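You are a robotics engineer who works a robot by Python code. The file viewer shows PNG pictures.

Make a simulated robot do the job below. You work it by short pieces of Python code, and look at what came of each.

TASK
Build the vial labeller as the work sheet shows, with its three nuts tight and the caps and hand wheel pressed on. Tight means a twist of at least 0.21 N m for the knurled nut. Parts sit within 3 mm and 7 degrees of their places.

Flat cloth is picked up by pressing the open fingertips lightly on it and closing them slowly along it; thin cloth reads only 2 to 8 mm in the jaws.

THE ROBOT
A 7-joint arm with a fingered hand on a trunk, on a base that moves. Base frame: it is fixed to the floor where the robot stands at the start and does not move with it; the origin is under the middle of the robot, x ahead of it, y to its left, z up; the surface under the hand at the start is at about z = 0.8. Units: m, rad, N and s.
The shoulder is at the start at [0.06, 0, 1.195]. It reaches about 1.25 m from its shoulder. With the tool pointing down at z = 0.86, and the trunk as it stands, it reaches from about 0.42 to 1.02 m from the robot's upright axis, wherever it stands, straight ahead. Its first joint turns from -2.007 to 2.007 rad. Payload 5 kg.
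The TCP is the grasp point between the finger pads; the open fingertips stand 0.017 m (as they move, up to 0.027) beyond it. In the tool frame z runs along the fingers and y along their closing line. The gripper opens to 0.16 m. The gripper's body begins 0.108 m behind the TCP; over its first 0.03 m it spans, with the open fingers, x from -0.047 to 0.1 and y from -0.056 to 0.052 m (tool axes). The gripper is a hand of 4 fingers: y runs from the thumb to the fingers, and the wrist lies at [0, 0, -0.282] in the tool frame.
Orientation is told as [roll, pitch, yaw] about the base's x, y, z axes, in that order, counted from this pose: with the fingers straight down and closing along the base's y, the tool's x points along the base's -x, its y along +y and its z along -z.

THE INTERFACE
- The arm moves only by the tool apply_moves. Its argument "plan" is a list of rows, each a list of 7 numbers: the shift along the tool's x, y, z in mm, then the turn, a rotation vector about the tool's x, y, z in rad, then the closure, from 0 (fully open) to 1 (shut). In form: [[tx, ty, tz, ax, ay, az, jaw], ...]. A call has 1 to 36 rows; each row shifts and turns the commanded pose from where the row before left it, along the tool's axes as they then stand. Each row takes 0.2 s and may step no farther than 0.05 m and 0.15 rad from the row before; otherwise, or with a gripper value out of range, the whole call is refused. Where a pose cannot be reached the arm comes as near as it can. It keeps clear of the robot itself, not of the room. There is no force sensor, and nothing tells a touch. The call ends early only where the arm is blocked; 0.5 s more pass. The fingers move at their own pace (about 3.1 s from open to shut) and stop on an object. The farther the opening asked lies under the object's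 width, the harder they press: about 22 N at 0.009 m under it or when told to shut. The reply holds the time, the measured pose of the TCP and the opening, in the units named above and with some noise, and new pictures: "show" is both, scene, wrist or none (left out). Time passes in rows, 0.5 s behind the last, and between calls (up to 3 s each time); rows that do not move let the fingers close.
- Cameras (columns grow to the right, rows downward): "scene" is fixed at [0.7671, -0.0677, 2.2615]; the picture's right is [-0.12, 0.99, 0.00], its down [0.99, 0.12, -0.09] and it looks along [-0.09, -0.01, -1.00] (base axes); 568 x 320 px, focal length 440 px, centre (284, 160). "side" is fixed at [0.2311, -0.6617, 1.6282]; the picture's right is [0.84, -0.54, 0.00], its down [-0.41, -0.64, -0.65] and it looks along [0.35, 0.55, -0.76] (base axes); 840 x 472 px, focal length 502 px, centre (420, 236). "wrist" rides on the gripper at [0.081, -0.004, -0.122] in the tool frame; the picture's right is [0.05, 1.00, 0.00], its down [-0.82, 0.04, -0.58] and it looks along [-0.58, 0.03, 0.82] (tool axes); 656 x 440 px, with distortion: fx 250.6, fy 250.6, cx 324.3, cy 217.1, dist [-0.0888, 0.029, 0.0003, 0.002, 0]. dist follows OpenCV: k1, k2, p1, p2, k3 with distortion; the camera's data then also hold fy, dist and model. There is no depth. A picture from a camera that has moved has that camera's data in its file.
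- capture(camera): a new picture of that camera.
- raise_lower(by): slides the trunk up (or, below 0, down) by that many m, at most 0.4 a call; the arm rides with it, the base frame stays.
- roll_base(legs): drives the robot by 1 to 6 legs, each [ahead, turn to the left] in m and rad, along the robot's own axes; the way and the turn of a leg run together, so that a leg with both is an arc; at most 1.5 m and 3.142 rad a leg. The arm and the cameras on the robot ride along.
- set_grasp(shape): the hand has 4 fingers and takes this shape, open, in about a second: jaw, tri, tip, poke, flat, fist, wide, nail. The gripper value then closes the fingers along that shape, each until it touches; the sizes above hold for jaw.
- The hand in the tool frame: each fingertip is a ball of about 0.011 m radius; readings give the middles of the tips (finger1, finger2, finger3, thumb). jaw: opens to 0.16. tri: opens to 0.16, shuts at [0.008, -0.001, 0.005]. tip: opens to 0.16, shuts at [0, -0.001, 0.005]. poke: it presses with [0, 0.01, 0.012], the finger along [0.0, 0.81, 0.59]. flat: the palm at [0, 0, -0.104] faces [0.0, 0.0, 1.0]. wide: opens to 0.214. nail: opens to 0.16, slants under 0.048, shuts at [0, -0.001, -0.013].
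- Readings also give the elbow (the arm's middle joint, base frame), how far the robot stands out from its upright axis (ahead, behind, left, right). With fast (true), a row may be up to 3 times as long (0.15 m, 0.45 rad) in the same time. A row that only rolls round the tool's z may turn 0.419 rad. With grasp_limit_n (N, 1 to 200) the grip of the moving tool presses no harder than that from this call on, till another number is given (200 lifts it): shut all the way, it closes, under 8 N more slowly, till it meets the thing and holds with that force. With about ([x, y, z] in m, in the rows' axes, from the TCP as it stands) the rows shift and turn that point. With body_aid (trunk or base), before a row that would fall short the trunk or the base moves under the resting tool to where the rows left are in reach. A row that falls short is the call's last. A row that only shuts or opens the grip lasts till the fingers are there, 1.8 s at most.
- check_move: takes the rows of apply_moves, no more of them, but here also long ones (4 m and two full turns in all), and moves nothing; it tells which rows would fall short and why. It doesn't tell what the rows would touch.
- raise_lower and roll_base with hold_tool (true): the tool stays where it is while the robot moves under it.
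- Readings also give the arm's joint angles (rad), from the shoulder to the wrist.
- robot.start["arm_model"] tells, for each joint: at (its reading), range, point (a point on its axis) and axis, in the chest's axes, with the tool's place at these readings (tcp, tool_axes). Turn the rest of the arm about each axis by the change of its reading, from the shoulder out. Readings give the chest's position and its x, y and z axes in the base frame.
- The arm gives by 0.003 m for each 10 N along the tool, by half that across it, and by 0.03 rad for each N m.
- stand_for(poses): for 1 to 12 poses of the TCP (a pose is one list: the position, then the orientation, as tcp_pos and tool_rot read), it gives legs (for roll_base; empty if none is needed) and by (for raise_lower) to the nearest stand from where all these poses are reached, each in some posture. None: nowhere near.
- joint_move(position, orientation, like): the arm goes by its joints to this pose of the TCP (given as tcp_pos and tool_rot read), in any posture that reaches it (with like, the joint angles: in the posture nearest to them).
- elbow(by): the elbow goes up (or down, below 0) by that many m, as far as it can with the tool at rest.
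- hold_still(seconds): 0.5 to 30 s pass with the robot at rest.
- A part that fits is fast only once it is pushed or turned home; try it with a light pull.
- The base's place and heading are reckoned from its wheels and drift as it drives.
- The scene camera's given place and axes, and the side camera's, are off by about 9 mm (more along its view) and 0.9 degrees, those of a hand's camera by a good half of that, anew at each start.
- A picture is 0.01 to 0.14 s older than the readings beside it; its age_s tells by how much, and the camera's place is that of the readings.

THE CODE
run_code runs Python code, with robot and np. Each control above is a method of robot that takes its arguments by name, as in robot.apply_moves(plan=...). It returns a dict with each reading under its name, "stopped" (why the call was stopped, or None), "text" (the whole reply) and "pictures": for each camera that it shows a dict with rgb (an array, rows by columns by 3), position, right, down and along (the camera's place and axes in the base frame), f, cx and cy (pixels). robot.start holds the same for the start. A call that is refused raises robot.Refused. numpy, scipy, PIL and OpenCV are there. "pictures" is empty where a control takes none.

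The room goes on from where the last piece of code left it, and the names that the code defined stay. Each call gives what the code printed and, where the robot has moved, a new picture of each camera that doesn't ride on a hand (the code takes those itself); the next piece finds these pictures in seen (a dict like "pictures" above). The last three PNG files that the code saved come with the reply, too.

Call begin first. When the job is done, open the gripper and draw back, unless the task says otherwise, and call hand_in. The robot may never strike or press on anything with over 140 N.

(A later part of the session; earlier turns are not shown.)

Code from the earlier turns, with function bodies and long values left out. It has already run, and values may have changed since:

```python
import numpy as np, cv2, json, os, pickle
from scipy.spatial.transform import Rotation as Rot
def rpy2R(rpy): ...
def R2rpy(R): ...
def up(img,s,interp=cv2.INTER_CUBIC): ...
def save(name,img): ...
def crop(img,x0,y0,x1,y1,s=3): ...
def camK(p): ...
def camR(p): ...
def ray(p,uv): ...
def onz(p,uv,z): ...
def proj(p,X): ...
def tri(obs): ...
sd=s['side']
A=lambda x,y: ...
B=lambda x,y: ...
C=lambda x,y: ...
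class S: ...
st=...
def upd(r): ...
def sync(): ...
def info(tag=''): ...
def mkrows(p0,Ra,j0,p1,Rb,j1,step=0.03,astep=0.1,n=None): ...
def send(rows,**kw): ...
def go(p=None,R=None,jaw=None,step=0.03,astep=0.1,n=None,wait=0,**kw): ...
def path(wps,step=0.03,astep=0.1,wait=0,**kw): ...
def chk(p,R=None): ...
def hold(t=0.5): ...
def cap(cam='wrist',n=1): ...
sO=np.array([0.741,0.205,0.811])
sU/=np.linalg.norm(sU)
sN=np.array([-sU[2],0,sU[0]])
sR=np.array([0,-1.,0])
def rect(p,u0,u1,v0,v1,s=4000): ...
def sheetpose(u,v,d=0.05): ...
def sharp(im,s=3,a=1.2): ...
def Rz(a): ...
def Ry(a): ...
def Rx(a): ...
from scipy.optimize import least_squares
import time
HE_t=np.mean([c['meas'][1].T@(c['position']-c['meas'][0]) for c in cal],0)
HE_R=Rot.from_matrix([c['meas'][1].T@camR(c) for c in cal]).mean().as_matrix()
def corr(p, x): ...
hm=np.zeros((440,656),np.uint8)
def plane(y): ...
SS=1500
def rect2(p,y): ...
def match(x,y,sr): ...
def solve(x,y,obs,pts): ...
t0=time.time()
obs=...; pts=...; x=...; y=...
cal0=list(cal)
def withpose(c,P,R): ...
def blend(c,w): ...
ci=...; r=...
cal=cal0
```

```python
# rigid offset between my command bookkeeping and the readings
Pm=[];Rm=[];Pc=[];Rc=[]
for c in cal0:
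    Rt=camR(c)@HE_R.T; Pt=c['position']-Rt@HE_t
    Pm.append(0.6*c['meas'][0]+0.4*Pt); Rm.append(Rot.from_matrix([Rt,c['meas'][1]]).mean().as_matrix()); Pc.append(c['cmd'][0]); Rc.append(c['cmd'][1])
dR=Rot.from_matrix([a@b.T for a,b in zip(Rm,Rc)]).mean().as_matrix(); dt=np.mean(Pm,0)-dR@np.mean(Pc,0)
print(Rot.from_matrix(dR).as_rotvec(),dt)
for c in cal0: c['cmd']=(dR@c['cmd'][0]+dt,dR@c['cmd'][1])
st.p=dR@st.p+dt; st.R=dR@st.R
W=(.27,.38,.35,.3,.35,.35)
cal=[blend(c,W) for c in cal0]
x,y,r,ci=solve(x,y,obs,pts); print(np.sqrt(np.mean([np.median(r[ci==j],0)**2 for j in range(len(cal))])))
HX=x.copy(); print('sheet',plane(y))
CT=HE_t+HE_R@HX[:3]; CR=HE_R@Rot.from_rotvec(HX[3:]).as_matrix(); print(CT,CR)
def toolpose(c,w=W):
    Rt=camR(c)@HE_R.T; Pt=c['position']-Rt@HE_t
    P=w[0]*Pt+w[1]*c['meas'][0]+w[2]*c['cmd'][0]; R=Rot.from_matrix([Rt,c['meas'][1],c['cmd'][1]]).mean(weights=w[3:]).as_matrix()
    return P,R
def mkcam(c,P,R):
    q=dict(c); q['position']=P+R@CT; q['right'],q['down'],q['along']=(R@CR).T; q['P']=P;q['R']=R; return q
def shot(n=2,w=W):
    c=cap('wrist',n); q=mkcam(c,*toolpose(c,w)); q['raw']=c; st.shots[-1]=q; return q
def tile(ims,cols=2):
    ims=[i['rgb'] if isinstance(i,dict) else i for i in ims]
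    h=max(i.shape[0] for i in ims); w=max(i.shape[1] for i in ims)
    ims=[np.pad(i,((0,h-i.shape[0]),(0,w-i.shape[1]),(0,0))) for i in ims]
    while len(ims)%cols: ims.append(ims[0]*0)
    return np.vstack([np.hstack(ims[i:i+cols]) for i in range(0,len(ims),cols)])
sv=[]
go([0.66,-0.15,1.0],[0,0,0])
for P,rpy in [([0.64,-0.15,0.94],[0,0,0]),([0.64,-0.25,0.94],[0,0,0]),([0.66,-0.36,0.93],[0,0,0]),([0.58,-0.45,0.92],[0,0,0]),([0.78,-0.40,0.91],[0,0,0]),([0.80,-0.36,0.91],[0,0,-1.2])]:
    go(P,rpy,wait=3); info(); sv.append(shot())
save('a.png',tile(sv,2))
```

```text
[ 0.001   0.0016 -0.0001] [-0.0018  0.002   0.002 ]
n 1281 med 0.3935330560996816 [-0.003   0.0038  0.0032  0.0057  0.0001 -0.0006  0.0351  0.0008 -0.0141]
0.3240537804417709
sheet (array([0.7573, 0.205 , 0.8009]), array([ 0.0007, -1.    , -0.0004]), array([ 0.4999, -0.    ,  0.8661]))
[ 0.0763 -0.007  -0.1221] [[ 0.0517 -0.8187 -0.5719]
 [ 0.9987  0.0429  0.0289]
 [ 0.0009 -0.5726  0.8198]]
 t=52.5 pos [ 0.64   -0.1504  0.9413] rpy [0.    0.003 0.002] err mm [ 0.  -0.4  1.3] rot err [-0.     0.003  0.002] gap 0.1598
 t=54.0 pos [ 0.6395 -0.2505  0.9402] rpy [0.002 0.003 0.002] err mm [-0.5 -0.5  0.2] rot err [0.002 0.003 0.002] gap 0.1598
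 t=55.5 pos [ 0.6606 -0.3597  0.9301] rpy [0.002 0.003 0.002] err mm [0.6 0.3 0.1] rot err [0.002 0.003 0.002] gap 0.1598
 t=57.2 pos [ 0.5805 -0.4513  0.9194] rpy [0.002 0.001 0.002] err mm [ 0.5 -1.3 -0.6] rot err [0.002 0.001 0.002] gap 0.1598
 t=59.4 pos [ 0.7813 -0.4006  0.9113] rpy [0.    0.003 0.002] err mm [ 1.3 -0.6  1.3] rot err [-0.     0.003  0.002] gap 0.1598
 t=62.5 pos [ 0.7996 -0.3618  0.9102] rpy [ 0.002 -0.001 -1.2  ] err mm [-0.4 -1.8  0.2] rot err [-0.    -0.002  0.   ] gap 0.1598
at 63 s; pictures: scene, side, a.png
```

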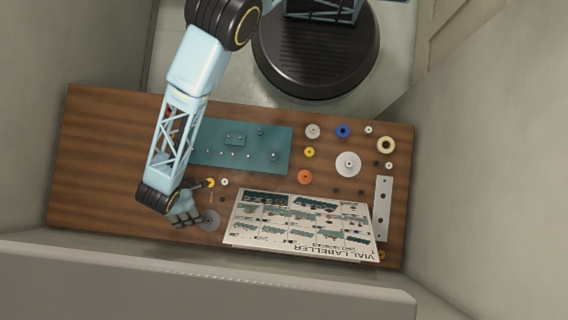

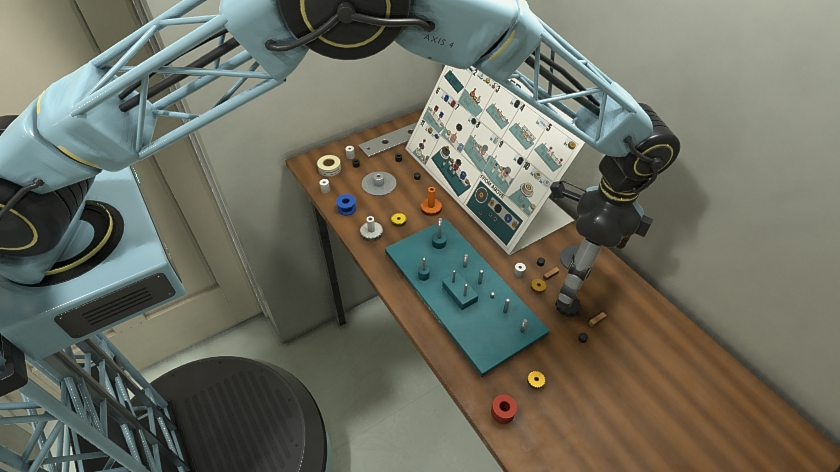

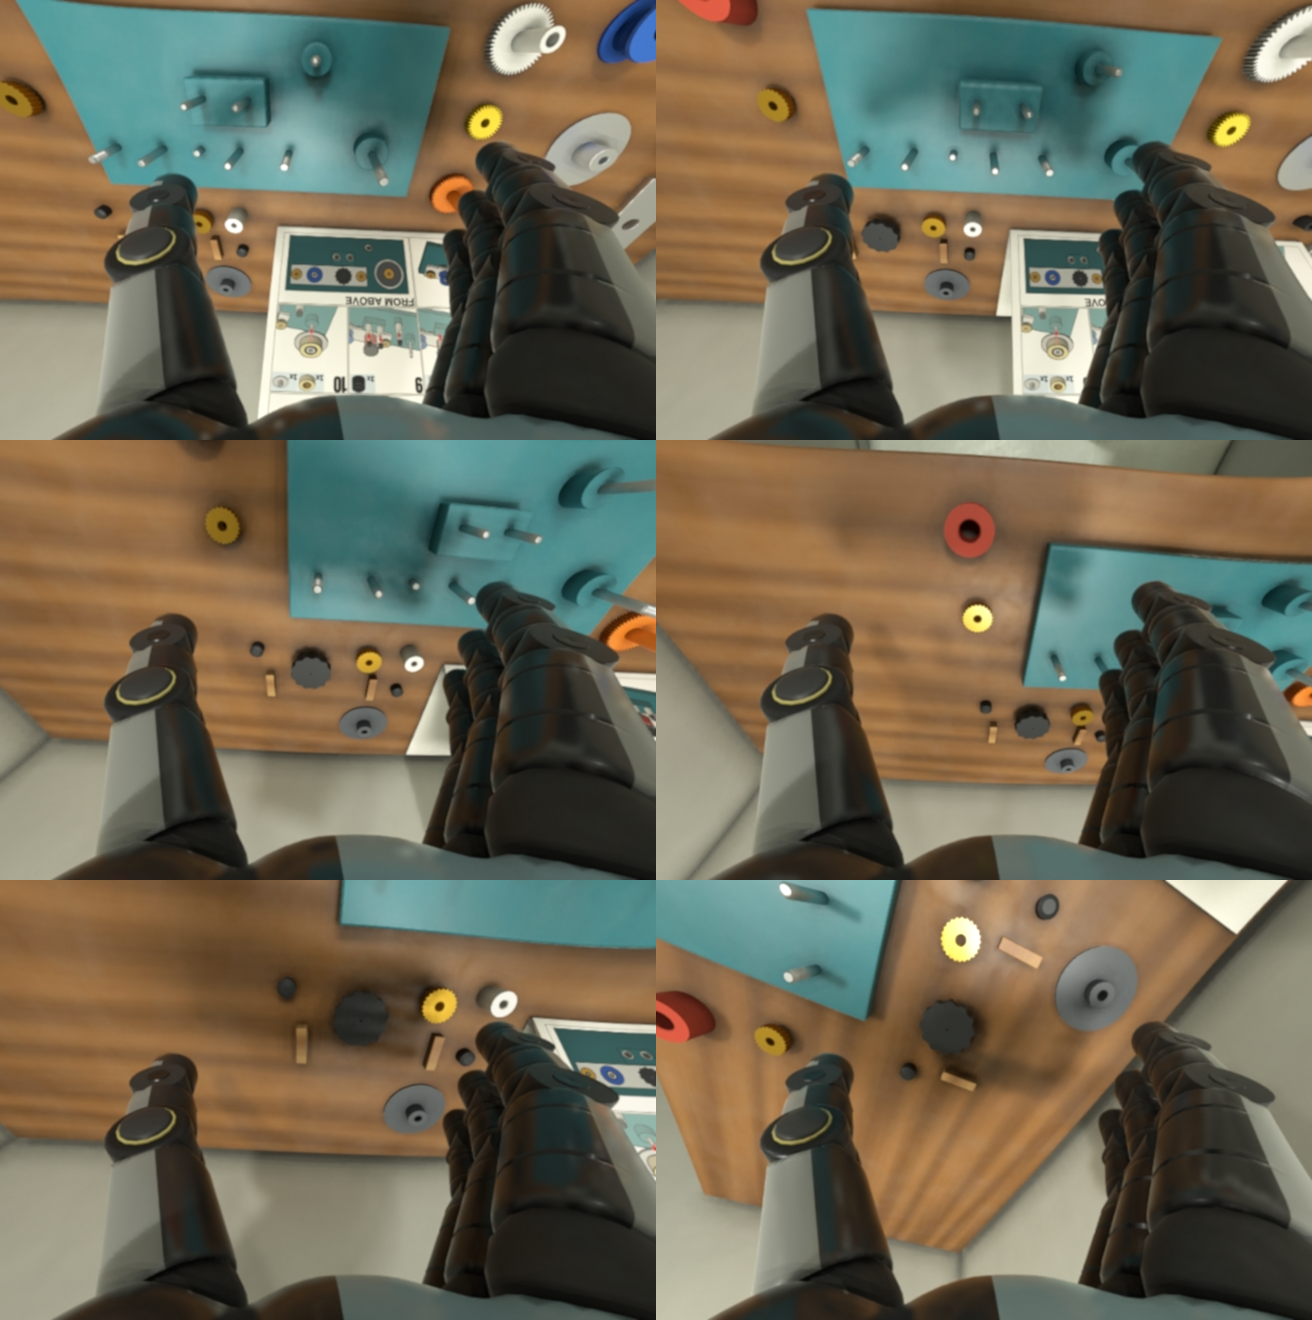

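```python
path([([0.74,-0.36,0.97],[0,0,-0.6]),([0.62,-0.25,0.98],[0,0,0])])
n0=len(sv)
for P,rpy in [([0.54,-0.2,0.95],[0,0,0]),([0.56,0.0,0.93],[0,0,0]),([0.56,0.17,0.91],[0,0,0]),([0.68,0.19,0.91],[0,0,0]),([0.68,0.05,0.93],[0,0,0]),([0.64,0.2,0.92],[0,0,1.4])]:
    go(P,rpy,wait=3); info(); print(st.r['joint angles'],st.r['elbow']); sv.append(shot())
save('a.png',tile(sv[n0:],2))
```

```text
t=66.8 pos [ 0.5416 -0.1996  0.9513] rpy [-0.004 -0.003 -0.004] err mm [1.6 0.4 1.3] rot err [-0.004 -0.003 -0.004] gap 0.1598
[0.744, 0.51, 0.412, 2.183, -0.408, 0.517, -1.588] [0.2735, -0.1759, 1.6111]
 t=68.9 pos [ 0.5609 -0.0003  0.9309] rpy [-0.004 -0.003 -0.004] err mm [ 0.9 -0.3  0.9] rot err [-0.004 -0.003 -0.004] gap 0.1598
[0.316, 0.518, 0.368, 2.234, -0.429, 0.45, -1.171] [0.3333, -0.0708, 1.6077]
 t=70.8 pos [0.5608 0.17   0.9079] rpy [-0.004 -0.003 -0.004] err mm [ 0.8 -0.  -2.1] rot err [-0.004 -0.003 -0.004] gap 0.1598
[-0.051, 0.586, 0.328, 2.164, -0.433, 0.452, -0.848] [0.3692, 0.0278, 1.5902]
 t=72.5 pos [0.6802 0.1905 0.9091] rpy [-0.004 -0.001 -0.004] err mm [ 0.2  0.5 -0.9] rot err [-0.004 -0.001 -0.004] gap 0.1598
[-0.03, 0.733, 0.354, 1.848, -0.412, 0.632, -0.932] [0.4229, 0.028, 1.538]
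 t=74.2 pos [0.6803 0.0482 0.9301] rpy [-0.002 -0.003 -0.004] err mm [ 0.3 -1.8  0.1] rot err [-0.002 -0.003 -0.004] gap 0.1598
[0.215, 0.668, 0.377, 1.923, -0.407, 0.621, -1.148] [0.395, -0.0586, 1.5615]
 t=77.7 pos [0.6413 0.1995 0.9196] rpy [0.003 0.006 1.398] err mm [ 1.3 -0.5 -0.4] rot err [-0.005  0.004 -0.002] gap 0.1598
[0.195, 0.766, 0.688, 1.941, -0.747, 0.712, -2.018] [0.4274, -0.0464, 1.5321]
at 78 s; pictures: scene, side, a.png
```

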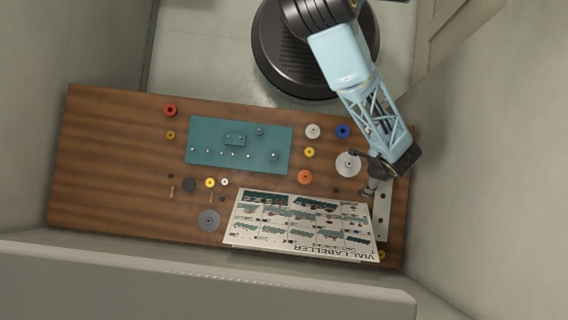

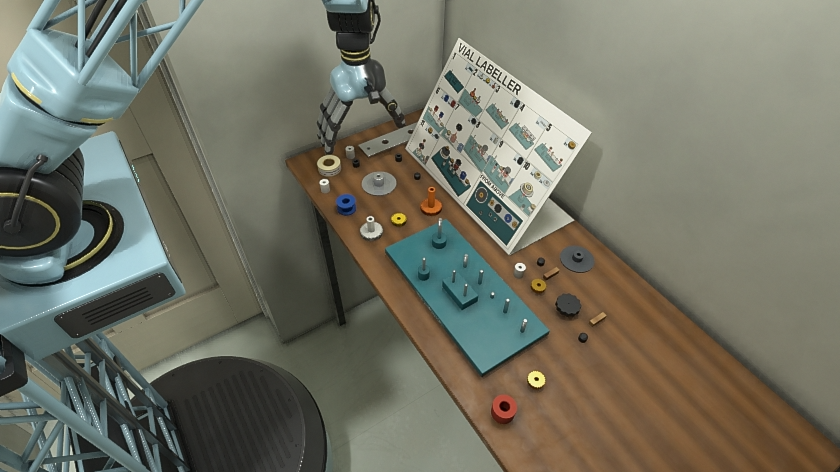

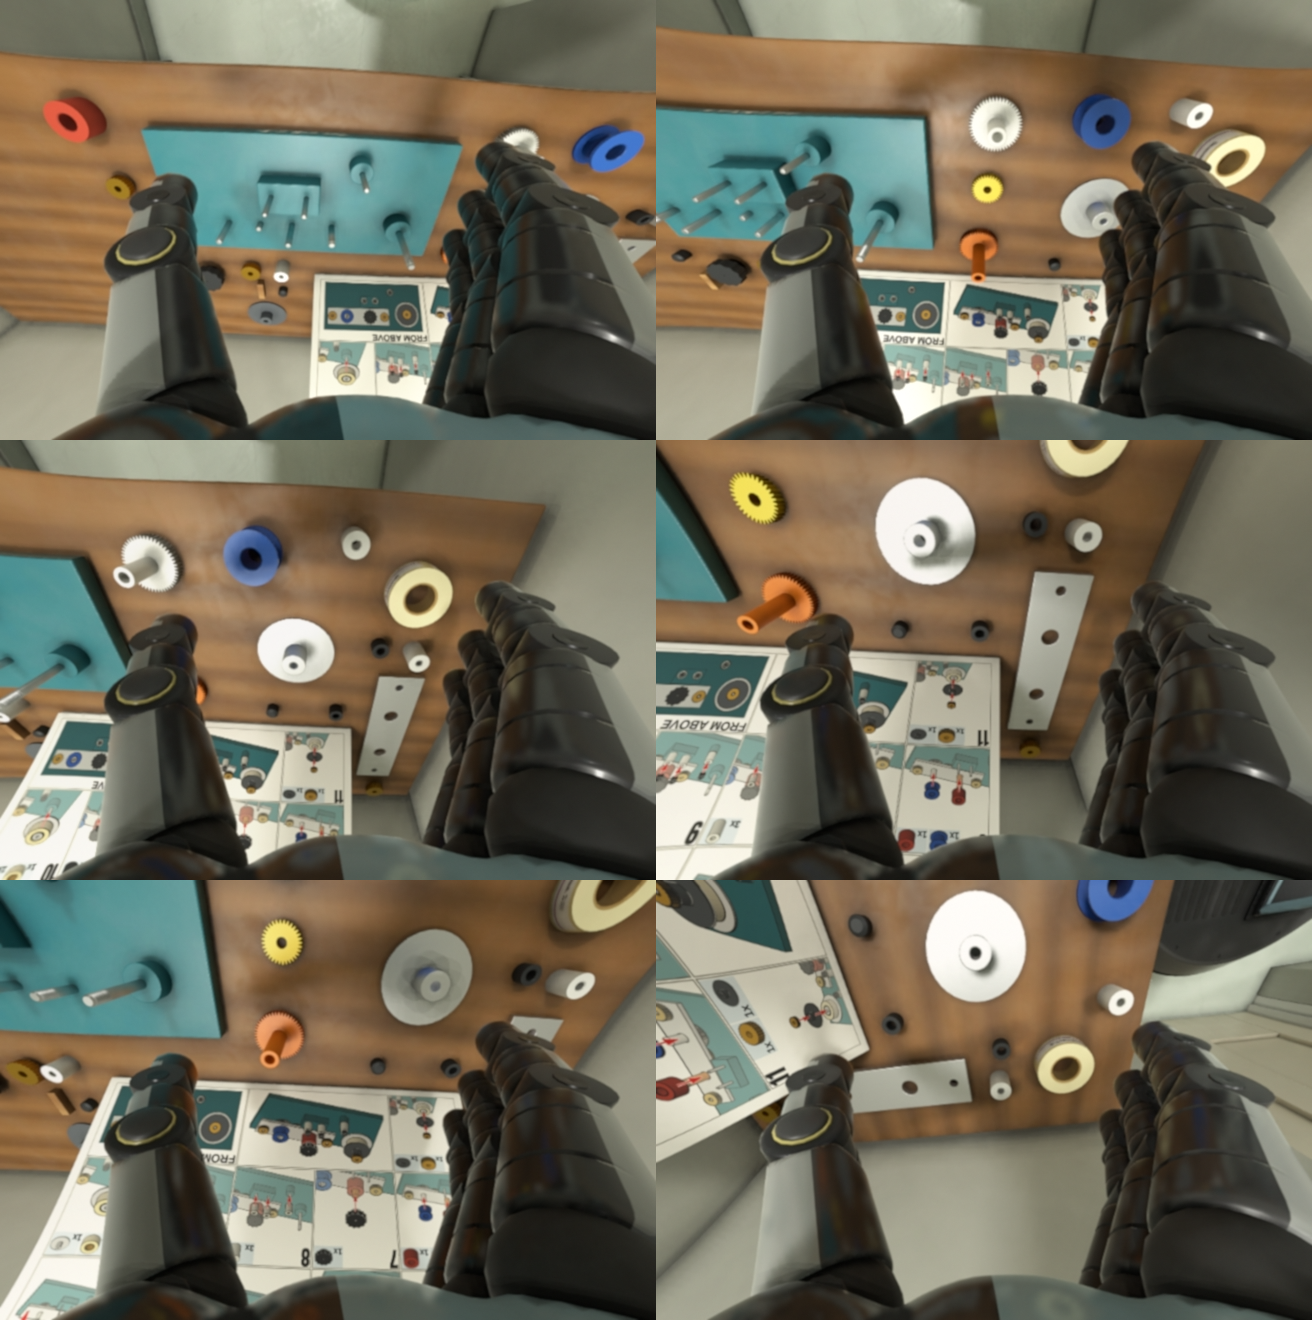

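```python
def T(k,u,v): return (sv[k],(u%656,v%440))
pts0={
'post':[T(0,384,181),T(6,411,266),T(7,861,259),T(10,88,1001)],
'stud1':[T(0,284,167),T(1,1051,173),T(6,332,246),T(2,471,601),T(10,34,998)],
'pinO':[T(0,227,166),T(1,996,170),T(6,288,246)],
'pinY':[T(0,197,154),T(1,953,156),T(2,416,586)],
'pinW':[T(0,141,164),T(1,905,167),T(2,379,594),T(6,218,242)],
'stud2':[T(0,92,159),T(1,852,164),T(2,318,589),T(3,1063,678)],
'pinA':[T(0,316,60),T(1,1119,71),T(6,366,191)],
'pinB':[T(0,236,109),T(1,1028,115),T(6,304,215),T(2,538,539)],
'pinC':[T(0,185,106),T(1,976,111),T(6,262,219),T(2,485,534)],
'plateFL':[T(0,449,28),T(1,1221,38),T(6,461,145),T(7,924,118)],
'plateFR':[T(1,808,10),T(6,144,130),T(3,1049,545)],
'plateBL':[T(0,406,195),T(7,933,247),T(10,221,1037)],
'plateBR':[T(2,291,616),T(3,1024,685),T(4,341,923)],
'gearO':[T(7,978,277),T(9,747,624),T(10,268,1060)],
'gearY':[T(0,485,122),T(7,987,189),T(9,755,499),T(10,281,942)],
'gearW':[T(0,553,39),T(7,997,137),T(8,124,578)],
'blue':[T(7,1104,124),T(8,251,558),T(6,616,152)],
'red':[T(3,969,530),T(6,66,121)],
'reel':[T(0,602,159),T(8,293,665),T(9,919,541),T(10,434,987),T(11,975,953)],
'roll':[T(8,421,597),T(7,1233,161),T(11,1066,1069)],
'rol1':[T(7,1199,116),T(8,356,546),T(11,1120,1002)],
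'rol2':[T(8,418,663),T(9,1086,537),T(10,577,986),T(11,1000,1090)],
'rol3':[T(0,234,226),T(1,972,229),T(2,414,664),T(4,504,1004)],
'sp1':[T(8,381,650),T(9,1036,526),T(10,531,974),T(11,1001,1051)],
'sp2':[T(8,337,714),T(9,982,632),T(10,453,1069),T(11,890,1025)],
'cap1':[T(8,272,712),T(9,899,631),T(10,378,1068),T(11,857,927)],
'cap2':[T(2,397,692),T(4,466,1058),T(5,1047,906)],
'cap3':[T(2,256,651),T(4,286,989),T(5,908,1073)],
'nut1':[T(2,222,526),T(3,977,618),T(1,774,104),T(5,771,1041)],
'nut2':[T(2,369,663),T(4,439,1006),T(5,961,940)],
'nut3':[T(8,373,791),T(9,1030,750)],
'wheel':[T(2,311,673),T(4,360,1020),T(5,946,1028)],
'disc':[T(2,363,727),T(4,418,1118),T(5,1102,995),T(1,946,290)],
'h1':[T(8,399,688),T(9,1060,591),T(11,953,1083)],
'h2':[T(8,390,716),T(9,1050,637),T(11,909,1087)],
'h3':[T(8,380,752),T(9,1036,693)],
'h4':[T(8,374,770),T(9,1029,721)],
'tablecorner':[T(8,545,504),(sd,A(62,562))],
}
X0={}
for k,o in pts0.items():
    X,e=tri(o); X0[k]=X; print(k,X,np.abs(e).max())
```

```text
post [ 0.6467 -0.1085  0.8933] 1.3
stud1 [ 0.6648 -0.1966  0.837 ] 28.8
pinO [ 0.654  -0.2385  0.8607] 1.0
pinY [ 0.6556 -0.2789  0.8295] 1.2
pinW [ 0.6554 -0.319   0.8584] 1.0
stud2 [ 0.6554 -0.3687  0.8539] 0.6
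pinA [ 0.5705 -0.164   0.8761] 1.5
pinB [ 0.603  -0.2199  0.8731] 1.3
pinC [ 0.6029 -0.2585  0.8764] 3.4
plateFL [ 0.5423 -0.0571  0.8152] 0.6
plateFR [ 0.5422 -0.3966  0.8132] 1.6
plateBL [ 0.7004 -0.0574  0.815 ] 0.4
plateBR [ 0.6997 -0.3955  0.8151] 0.4
gearO [ 0.6997 -0.0002  0.8624] 0.9
gearY [0.6152 0.0057 0.8107] 0.5
gearW [0.5467 0.0094 0.8457] 0.9
blue [0.5349 0.1064 0.8262] 1.2
red [ 0.5327 -0.4657  0.8252] 0.2
reel [0.6404 0.1383 0.8249] 1.1
roll [0.5621 0.253  0.8211] 1.4
rol1 [0.5216 0.1892 0.8263] 0.8
rol2 [0.6308 0.2667 0.8249] 0.6
rol3 [ 0.7462 -0.2566  0.8262] 0.6
sp1 [0.6261 0.2295 0.812 ] 1.5
sp2 [0.7284 0.1912 0.8093] 1.5
cap1 [0.7315 0.1072 0.8084] 1.1
cap2 [ 0.8044 -0.2593  0.8095] 0.7
cap3 [ 0.7497 -0.4381  0.8084] 0.7
nut1 [ 0.6151 -0.4554  0.8127] 1.2
nut2 [ 0.7553 -0.3052  0.8147] 0.2
nut3 [0.9098 0.2688 0.819 ] 0.5
wheel [ 0.7695 -0.3729  0.8204] 0.8
disc [ 0.8796 -0.2927  0.8108] 2.4
h1 [0.681  0.2621 0.8081] 0.8
h2 [0.7314 0.2623 0.807 ] 0.1
h3 [0.8075 0.2616 0.8103] 0.7
h4 [0.8597 0.2619 0.8089] 0.5
tablecorner [0.4817 0.3723 0.7652] 1.2
at 78 s; pictures: none, as the robot has not moved
```

```python
X0['stud1']=tri(pts0['stud1'][:3])[0]; print(X0['stud1'])
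def view(c,X,half=0.035,px=320,upv=None):
    X=np.array(X,float); a=X-c['position']; D=np.linalg.norm(a); a/=D
    u=np.array([0,0,1.]) if upv is None else np.array(upv,float)
    if upv is None and abs(a[2])>0.97: u=np.array([1.,0,0])
    r_=np.cross(a,u); r_/=np.linalg.norm(r_); d=np.cross(a,r_)
    f=px/2/half*D
    v=dict(position=c['position'],right=r_,down=d,along=a,f=f,cx=(px-1)/2,cy=(px-1)/2)
    U,V=np.meshgrid(np.arange(px),np.arange(px))
    P=c['position']+a+((U.reshape(-1,1)-v['cx'])*r_+(V.reshape(-1,1)-v['cy'])*d)/f
    uv=proj(c,P).astype(np.float32).reshape(px,px,2)
    v['rgb']=cv2.remap(c['rgb'],uv[...,0],uv[...,1],cv2.INTER_CUBIC)
    return v
def circ(X,r,n=90,Rm=None):
    t=np.linspace(0,2*np.pi,n,endpoint=False); q=np.c_[r*np.cos(t),r*np.sin(t),0*t]
    if Rm is not None: q=q@Rm.T
    return np.array(X)+q
def draw(v,P,col=(0,255,0),dots=True):
    uv=proj(v,np.atleast_2d(P))
    if dots:
        for a in uv: cv2.circle(v['rgb'],(int(round(a[0]*16)),int(round(a[1]*16))),8,col,-1,cv2.LINE_AA,4)
    else: cv2.polylines(v['rgb'],[np.round(uv*16).astype(np.int32)],False,col,1,cv2.LINE_AA,4)
    return v
def label(v,t):
    im=v['rgb'] if isinstance(v,dict) else v
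    cv2.putText(im,str(t),(3,14),cv2.FONT_HERSHEY_SIMPLEX,0.5,(255,255,255),1,cv2.LINE_AA); return v
def vis(c,X,m=8):
    Y=(np.array(X)-c['position'])@camR(c)
    if Y[2]<0.03 or np.hypot(Y[0],Y[1])>1.7*Y[2]: return False
    u,v=proj(c,np.array(X,float))
    return m<u<656-m and m<v<440-m and not hm[int(v)-m:int(v)+m,int(u)-m:int(u)+m].any()
def bestviews(X,L,n=4):
    o=[(np.linalg.norm(c['position']-X),i) for i,c in enumerate(L) if vis(c,X)]
    return [L[i] for d,i in sorted(o)[:n]]
allv=cal+sv
def sheetof(names,half=0.035,n=5,px=300,L=None,dz=-0.01):
    ims=[]
    for k in names:
        vs=[label(view(c,X0[k]+[0,0,dz],half,px),k+' %d'%c['id']) for c in bestviews(X0[k],L or allv,n)]
        ims+=vs+[np.zeros((px,px,3),np.uint8)]*(n-len(vs))
    return tile(ims,n)
save('a.png',sheetof(['post','stud1','pinO','pinA'],0.035,dz=-0.02))
save('b.png',sheetof(['gearO','gearY','gearW','wheel']))
save('c.png',sheetof(['cap1','sp2','nut2','rol2'],0.02,dz=-0.005))
```

```text
[ 0.655  -0.1888  0.8569]
at 78 s; pictures: a.png, b.png, c.png
```

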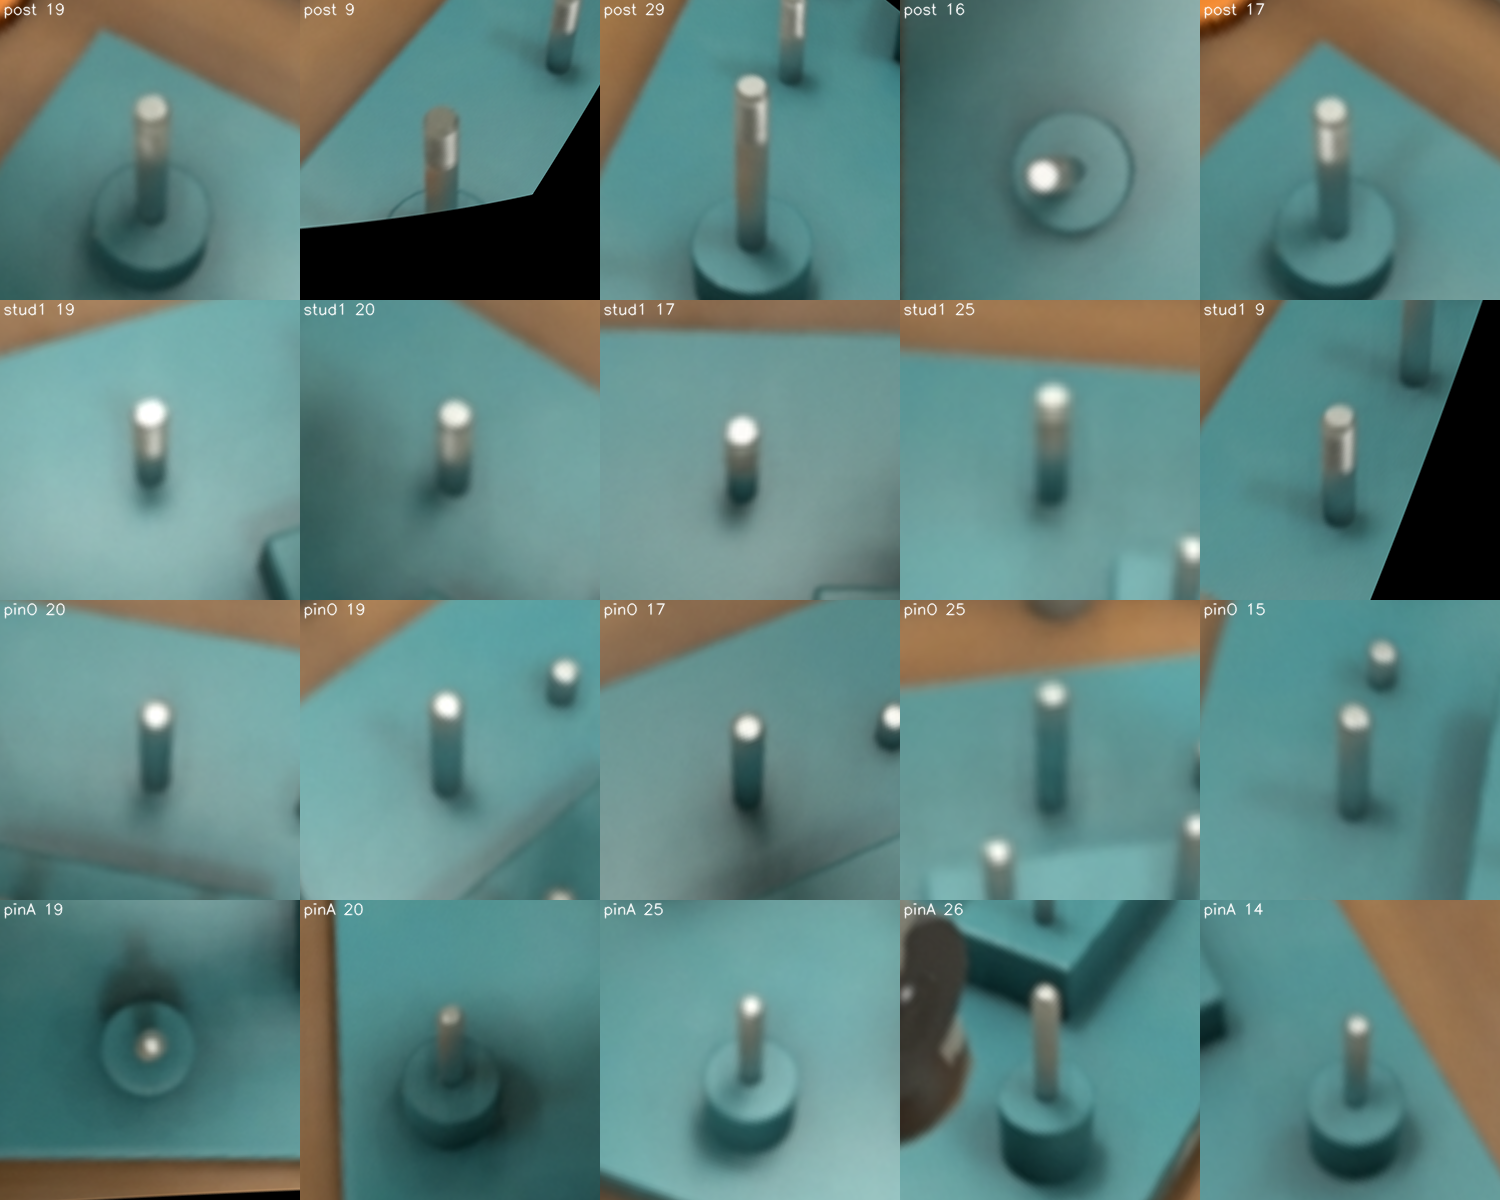

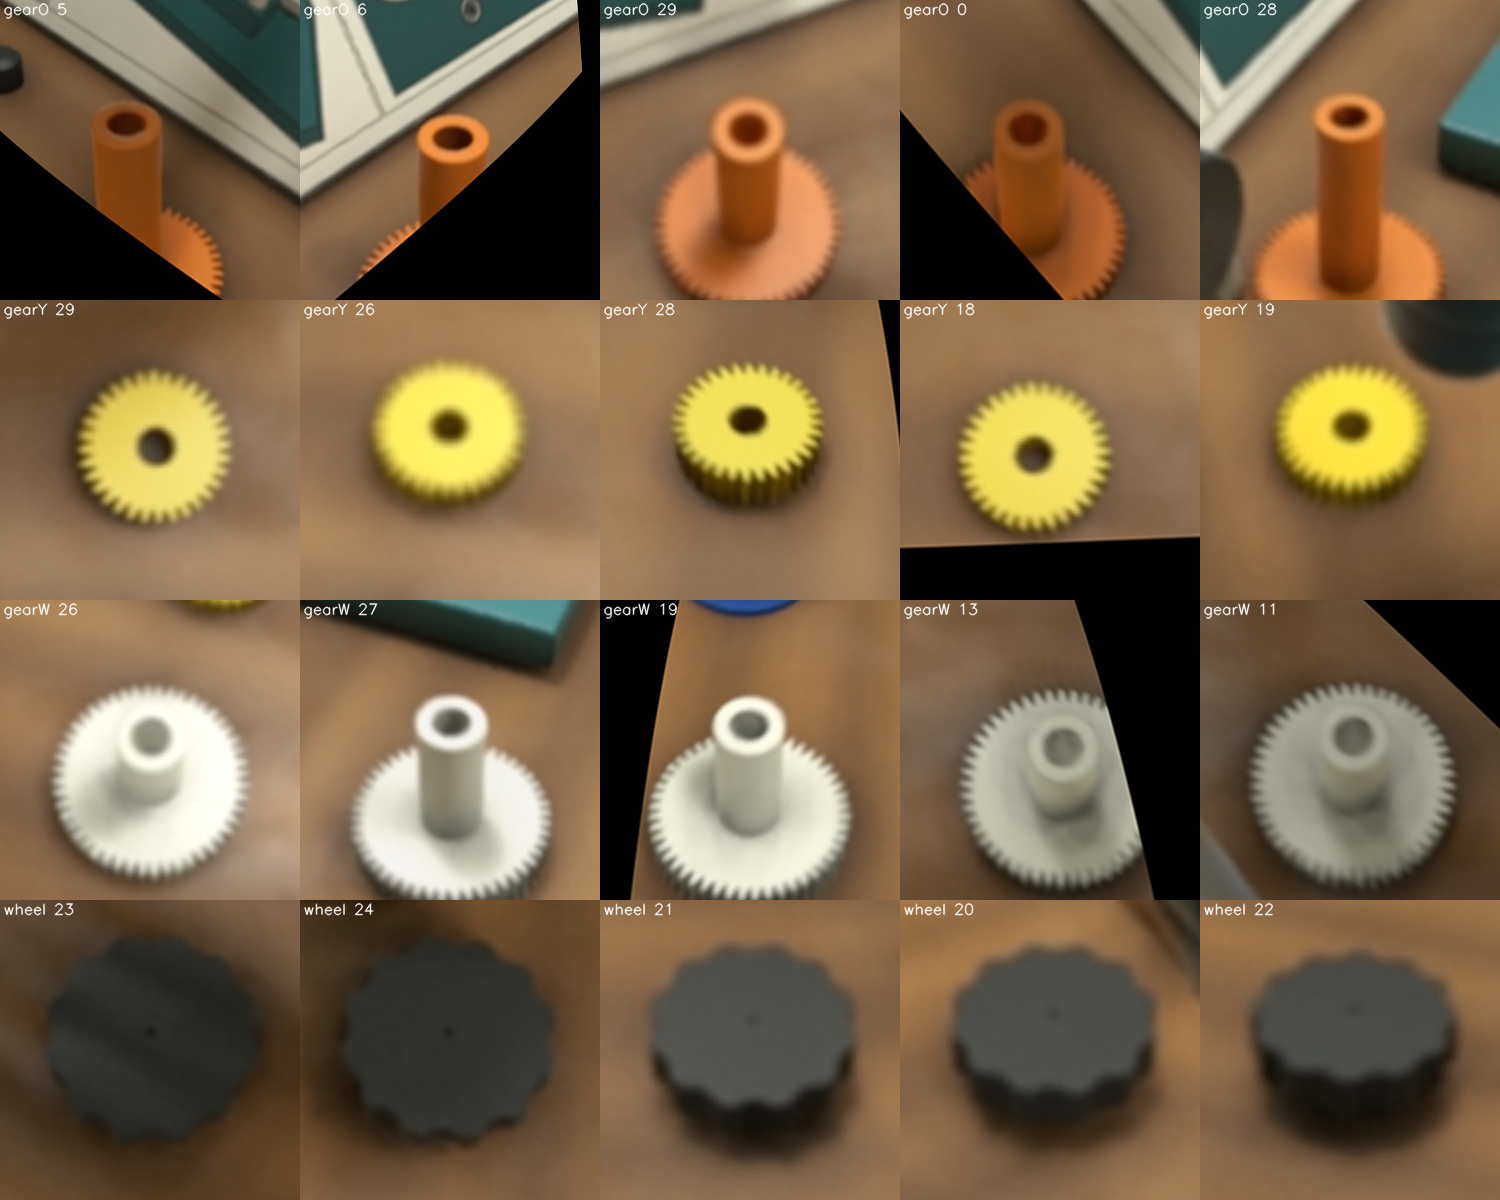

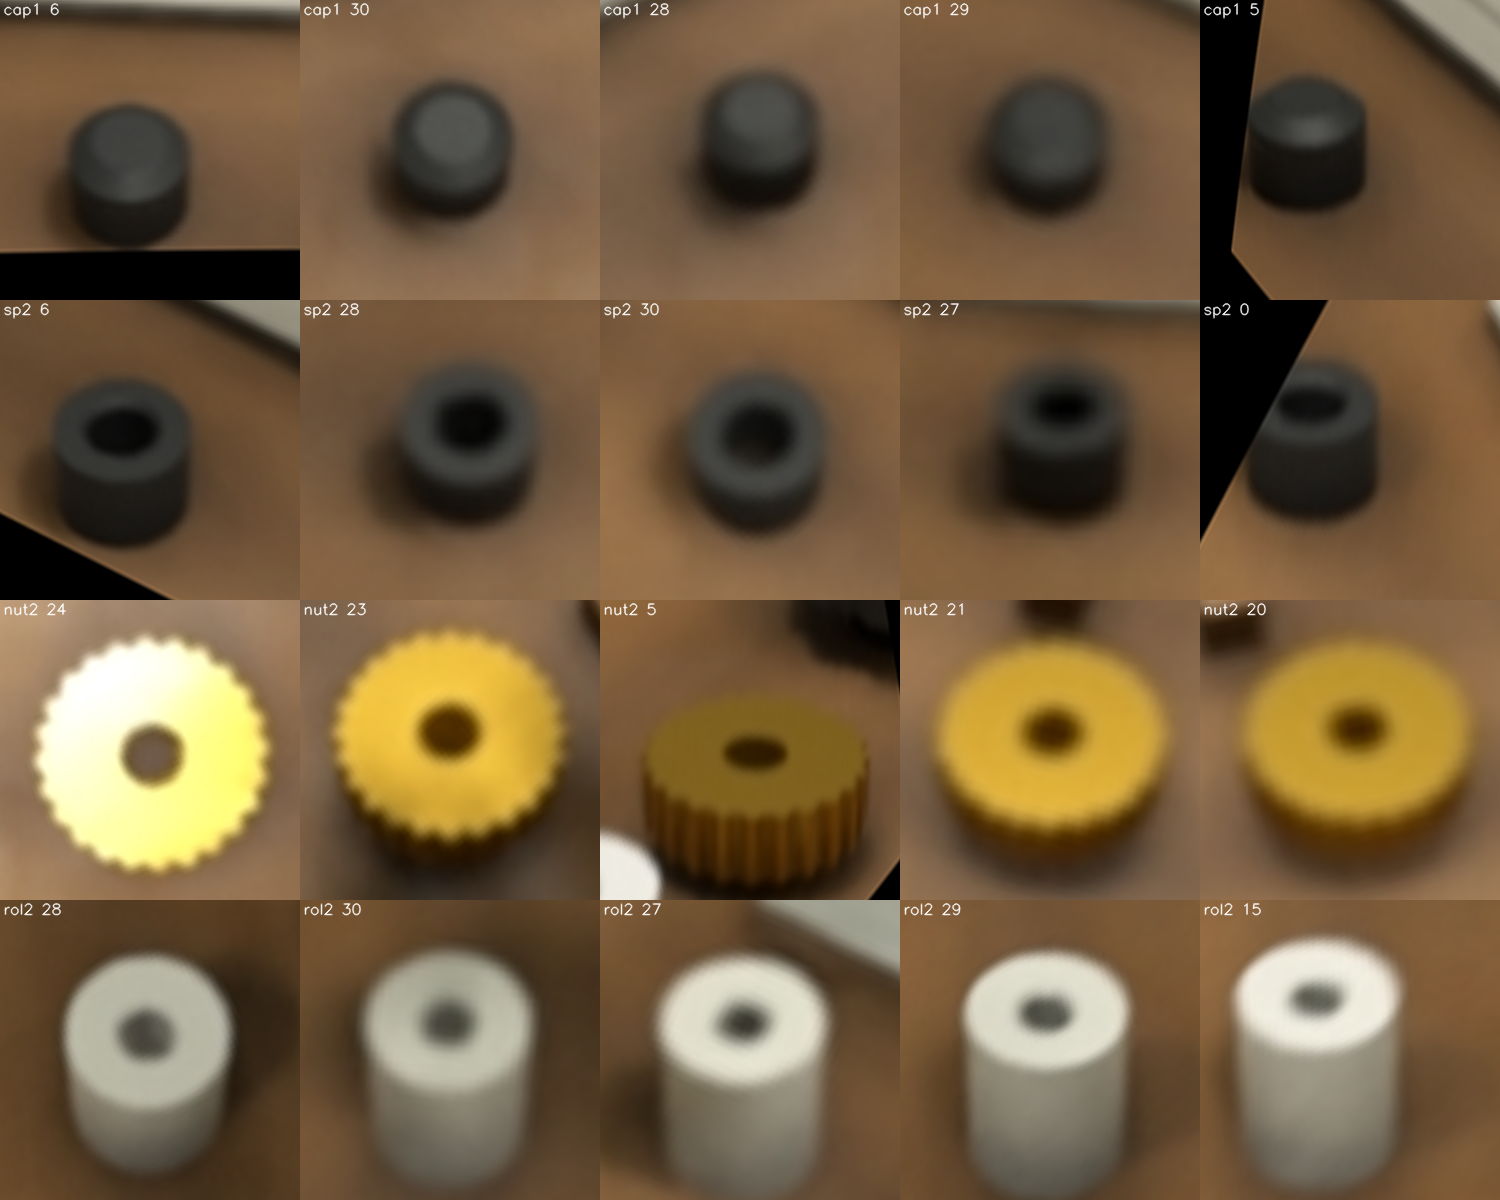

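```python
from scipy.ndimage import map_coordinates
def samp(im,uv):
    return np.stack([map_coordinates(im[...,k],[uv[...,1],uv[...,0]],order=1,mode='nearest') for k in range(3)],-1)
def fimg(c):
    if 'fl' not in c: c['fl']=cv2.GaussianBlur(c['rgb'].astype(np.float32),(0,0),0.6)
    return c['fl']
def edges(c,P,P2,sr=3.,mask=None,thr=4,pol=0):
    # P 3D points, P2 slightly outward points; returns uv, normals, ok
    uv=proj(c,P); tg=np.roll(uv,-1,0)-np.roll(uv,1,0); n=np.c_[tg[:,1],-tg[:,0]]; n/=np.linalg.norm(n,axis=1,keepdims=True)+1e-12
    n*=np.sign(((proj(c,P2)-uv)*n).sum(1))[:,None]
    s=np.arange(-sr-1,sr+1.01,0.25); Q=uv[:,None]+s[None,:,None]*n[:,None]
    I=samp(fimg(c),Q); D=I[:,4:]-I[:,:-4]; g=np.linalg.norm(D,axis=2); s2=s[2:-2]
    if pol: g=g*(np.sign(D.sum(2))==pol)
    k=(g*np.exp(-0.5*(s2/(1.5*sr))**2)).argmax(1); k=np.clip(k,2,len(s2)-3); i=np.arange(len(k))
    a,b,d=g[i,k-2],g[i,k],g[i,k+2]; den=a-2*b+d
    off=np.where(den<-1e-6,0.5*(a-d)/np.minimum(den,-1e-6),0)*0.5
    ok=(b>thr)&(b>=a)&(b>=d)&(uv[:,0]>3)&(uv[:,0]<c['rgb'].shape[1]-4)&(uv[:,1]>3)&(uv[:,1]<c['rgb'].shape[0]-4)
    if mask is not None: ok&=mask[np.clip(uv[:,1].astype(int),0,439),np.clip(uv[:,0].astype(int),0,655)]==0
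    return uv+(s2[k]+np.clip(off,-.5,.5))[:,None]*n,n,ok
def fitc(cs,X,rs,dzs=None,fixz=False,fixr=False,mask='def',arc=None,pol=None,srs=(3,2,1.5),verbose=False,n=48):
    # circles of radii rs at heights X.z+dzs ; returns X, rs, rms
    X=np.array(X,float); rs=np.atleast_1d(np.array(rs,float)); dzs=np.zeros(len(rs)) if dzs is None else np.array(dzs,float)
    if isinstance(mask,str): mask=hm
    z0=X[2]; r0=rs.copy()
    for sr in srs:
        E=[]
        for c in cs:
            for j in range(len(rs)):
                P=circ(X+[0,0,dzs[j]],rs[j],n); e,nn,ok=edges(c,P,circ(X+[0,0,dzs[j]],rs[j]+1e-4,n),sr,mask,pol=pol[j] if pol else 0)
                if arc and arc[j] is not None:
                    d=(c['position']-X)[:2]; d/=np.linalg.norm(d); co=((P-X)[:,:2]@d)/rs[j]
                    ok&=(co>=arc[j][0])&(co<=arc[j][1])
                E.append((c,j,e,nn,ok))
        def res(z):
            o=[((proj(c,circ(z[:3]+[0,0,dzs[j]],z[3+j],n))-e)*nn).sum(1)[ok] for c,j,e,nn,ok in E]
            return np.concatenate(o+[[(z[2]-z0)*(1e6 if fixz else 10)],(z[3:]-r0)*(1e6 if fixr else 10)])
        s_=least_squares(res,np.r_[X,rs],loss='soft_l1',f_scale=0.3,x_scale=1e-3); X=s_.x[:3]; rs=s_.x[3:]
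    return X,rs,float(np.median(np.abs(s_.fun))),len(s_.fun)
spec={'gearO':[.008,.0045],'gearW':[.008,.0045],'gearY':[.0045],'blue':[.021,.0085],'red':[.02,.0085],'reel':[.011,.0045],'roll':[.028,.013],
'rol1':[.011,.0035],'rol2':[.011,.0035],'rol3':[.011,.0035],'sp1':[.009,.005],'sp2':[.009,.005],'nut1':[.015,.004],'nut2':[.015,.004],'nut3':[.015,.004],'disc':[.0045],'wheel':[.0235],
'h1':[.0045],'h2':[.0085],'h3':[.0085],'h4':[.0045]}
M={}
X0['nut3'][2]=0.814; X0['nut3']=onz(sv[9],(1030-656,750-440),0.8135)
for k,rs in spec.items():
    cs=bestviews(X0[k],allv,8); X,r_,e,n=fitc(cs,X0[k],rs); M[k]=(X,r_); print(k,len(cs),X,r_*2e3,round(e,2),n)
for k in ['post','stud1','pinO','pinY','pinW','stud2','pinA','pinB','pinC']:
    cs=bestviews(X0[k],allv,10); X,r_,e,n=fitc(cs,X0[k],[.003 if k[-1] not in 'ABC' else .002],pol=[-1],srs=(2,1.5,1.5)); M[k]=(X,r_); print(k,len(cs),X,r_*2e3,round(e,2),n)
def ov(names,half=0.035,n=3,px=250,cols=6):
    ims=[]
    for k in names:
        vs=[]
        for c in bestviews(M[k][0],allv,n):
            v=view(c,M[k][0]+[0,0,-0.005],half,px)
            for r_ in M[k][1]: draw(v,circ(M[k][0],r_,24))
            draw(v,circ([*M[k][0][:2],0.8],max(M[k][1]),24),(255,0,0))
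            vs.append(label(v,k))
        ims+=vs+[np.zeros((px,px,3),np.uint8)]*(n-len(vs))
    return tile(ims,cols)
save('a.png',ov(['blue','red','reel','roll','disc','wheel'],0.045)); save('b.png',ov(['rol1','rol3','sp1','nut1','nut3','h1','h2','h3'],0.025))
```

```text
gearO 8 [0.6996 0.0002 0.8626] [15.8134  8.2229] 0.22 348
gearW 6 [0.5465 0.0093 0.8453] [16.1491  8.5323] 0.26 403
gearY 8 [0.6156 0.0055 0.8113] [8.0455] 0.26 225
blue 3 [0.5352 0.1063 0.8262] [44.2454 17.1005] 0.22 260
red 3 [ 0.5337 -0.4657  0.8246] [40.209  17.0748] 0.18 271
reel 8 [0.6401 0.1386 0.8256] [23.9097  8.4183] 0.42 517
roll 3 [0.5636 0.2522 0.8218] [56.5379 28.4685] 0.13 224
rol1 4 [0.521  0.1892 0.8265] [21.4759  6.7061] 0.25 349
rol2 7 [0.6305 0.267  0.8263] [21.569   6.6233] 0.28 473
rol3 8 [ 0.7463 -0.2567  0.8257] [21.5554  5.8843] 0.26 460
sp1 8 [0.6259 0.2278 0.8151] [17.9365  8.7048] 0.33 574
sp2 8 [0.7272 0.1891 0.8129] [17.5088  8.7451] 0.33 444
nut1 7 [ 0.6152 -0.4552  0.8149] [29.2068  7.7018] 0.28 512
nut2 8 [ 0.7549 -0.3053  0.8146] [29.5451  7.7122] 0.24 511
nut3 8 [0.9186 0.2715 0.8147] [27.3765  5.869 ] 0.45 330
disc 8 [ 0.8796 -0.2932  0.812 ] [8.7955] 0.37 255
wheel 8 [ 0.7693 -0.3732  0.8199] [47.8109] 0.57 231
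h1 6 [0.6807 0.2621 0.8078] [8.4404] 0.3 220
h2 6 [0.7306 0.262  0.8076] [17.2421] 0.22 206
h3 7 [0.8097 0.262  0.8081] [16.2912] 0.31 180
h4 8 [0.8559 0.2611 0.8109] [7.8349] 0.4 178
post 10 [ 0.6466 -0.1089  0.8942] [6.0201] 0.23 188
stud1 10 [ 0.6563 -0.1893  0.8537] [5.9296] 0.23 247
pinO 9 [ 0.6559 -0.2395  0.8573] [5.0271] 0.28 212
pinY 10 [ 0.6559 -0.2794  0.8291] [5.4704] 0.28 290
pinW 10 [ 0.6554 -0.319   0.8567] [5.4796] 0.37 276
stud2 7 [ 0.6555 -0.3691  0.8535] [5.9656] 0.28 236
pinA 7 [ 0.5709 -0.164   0.8748] [3.3902] 0.37 175
pinB 10 [ 0.603  -0.2201  0.8742] [3.6233] 0.38 274
pinC 10 [ 0.6029 -0.2582  0.8743] [3.5719] 0.32 308
at 78 s; pictures: a.png, b.png
```

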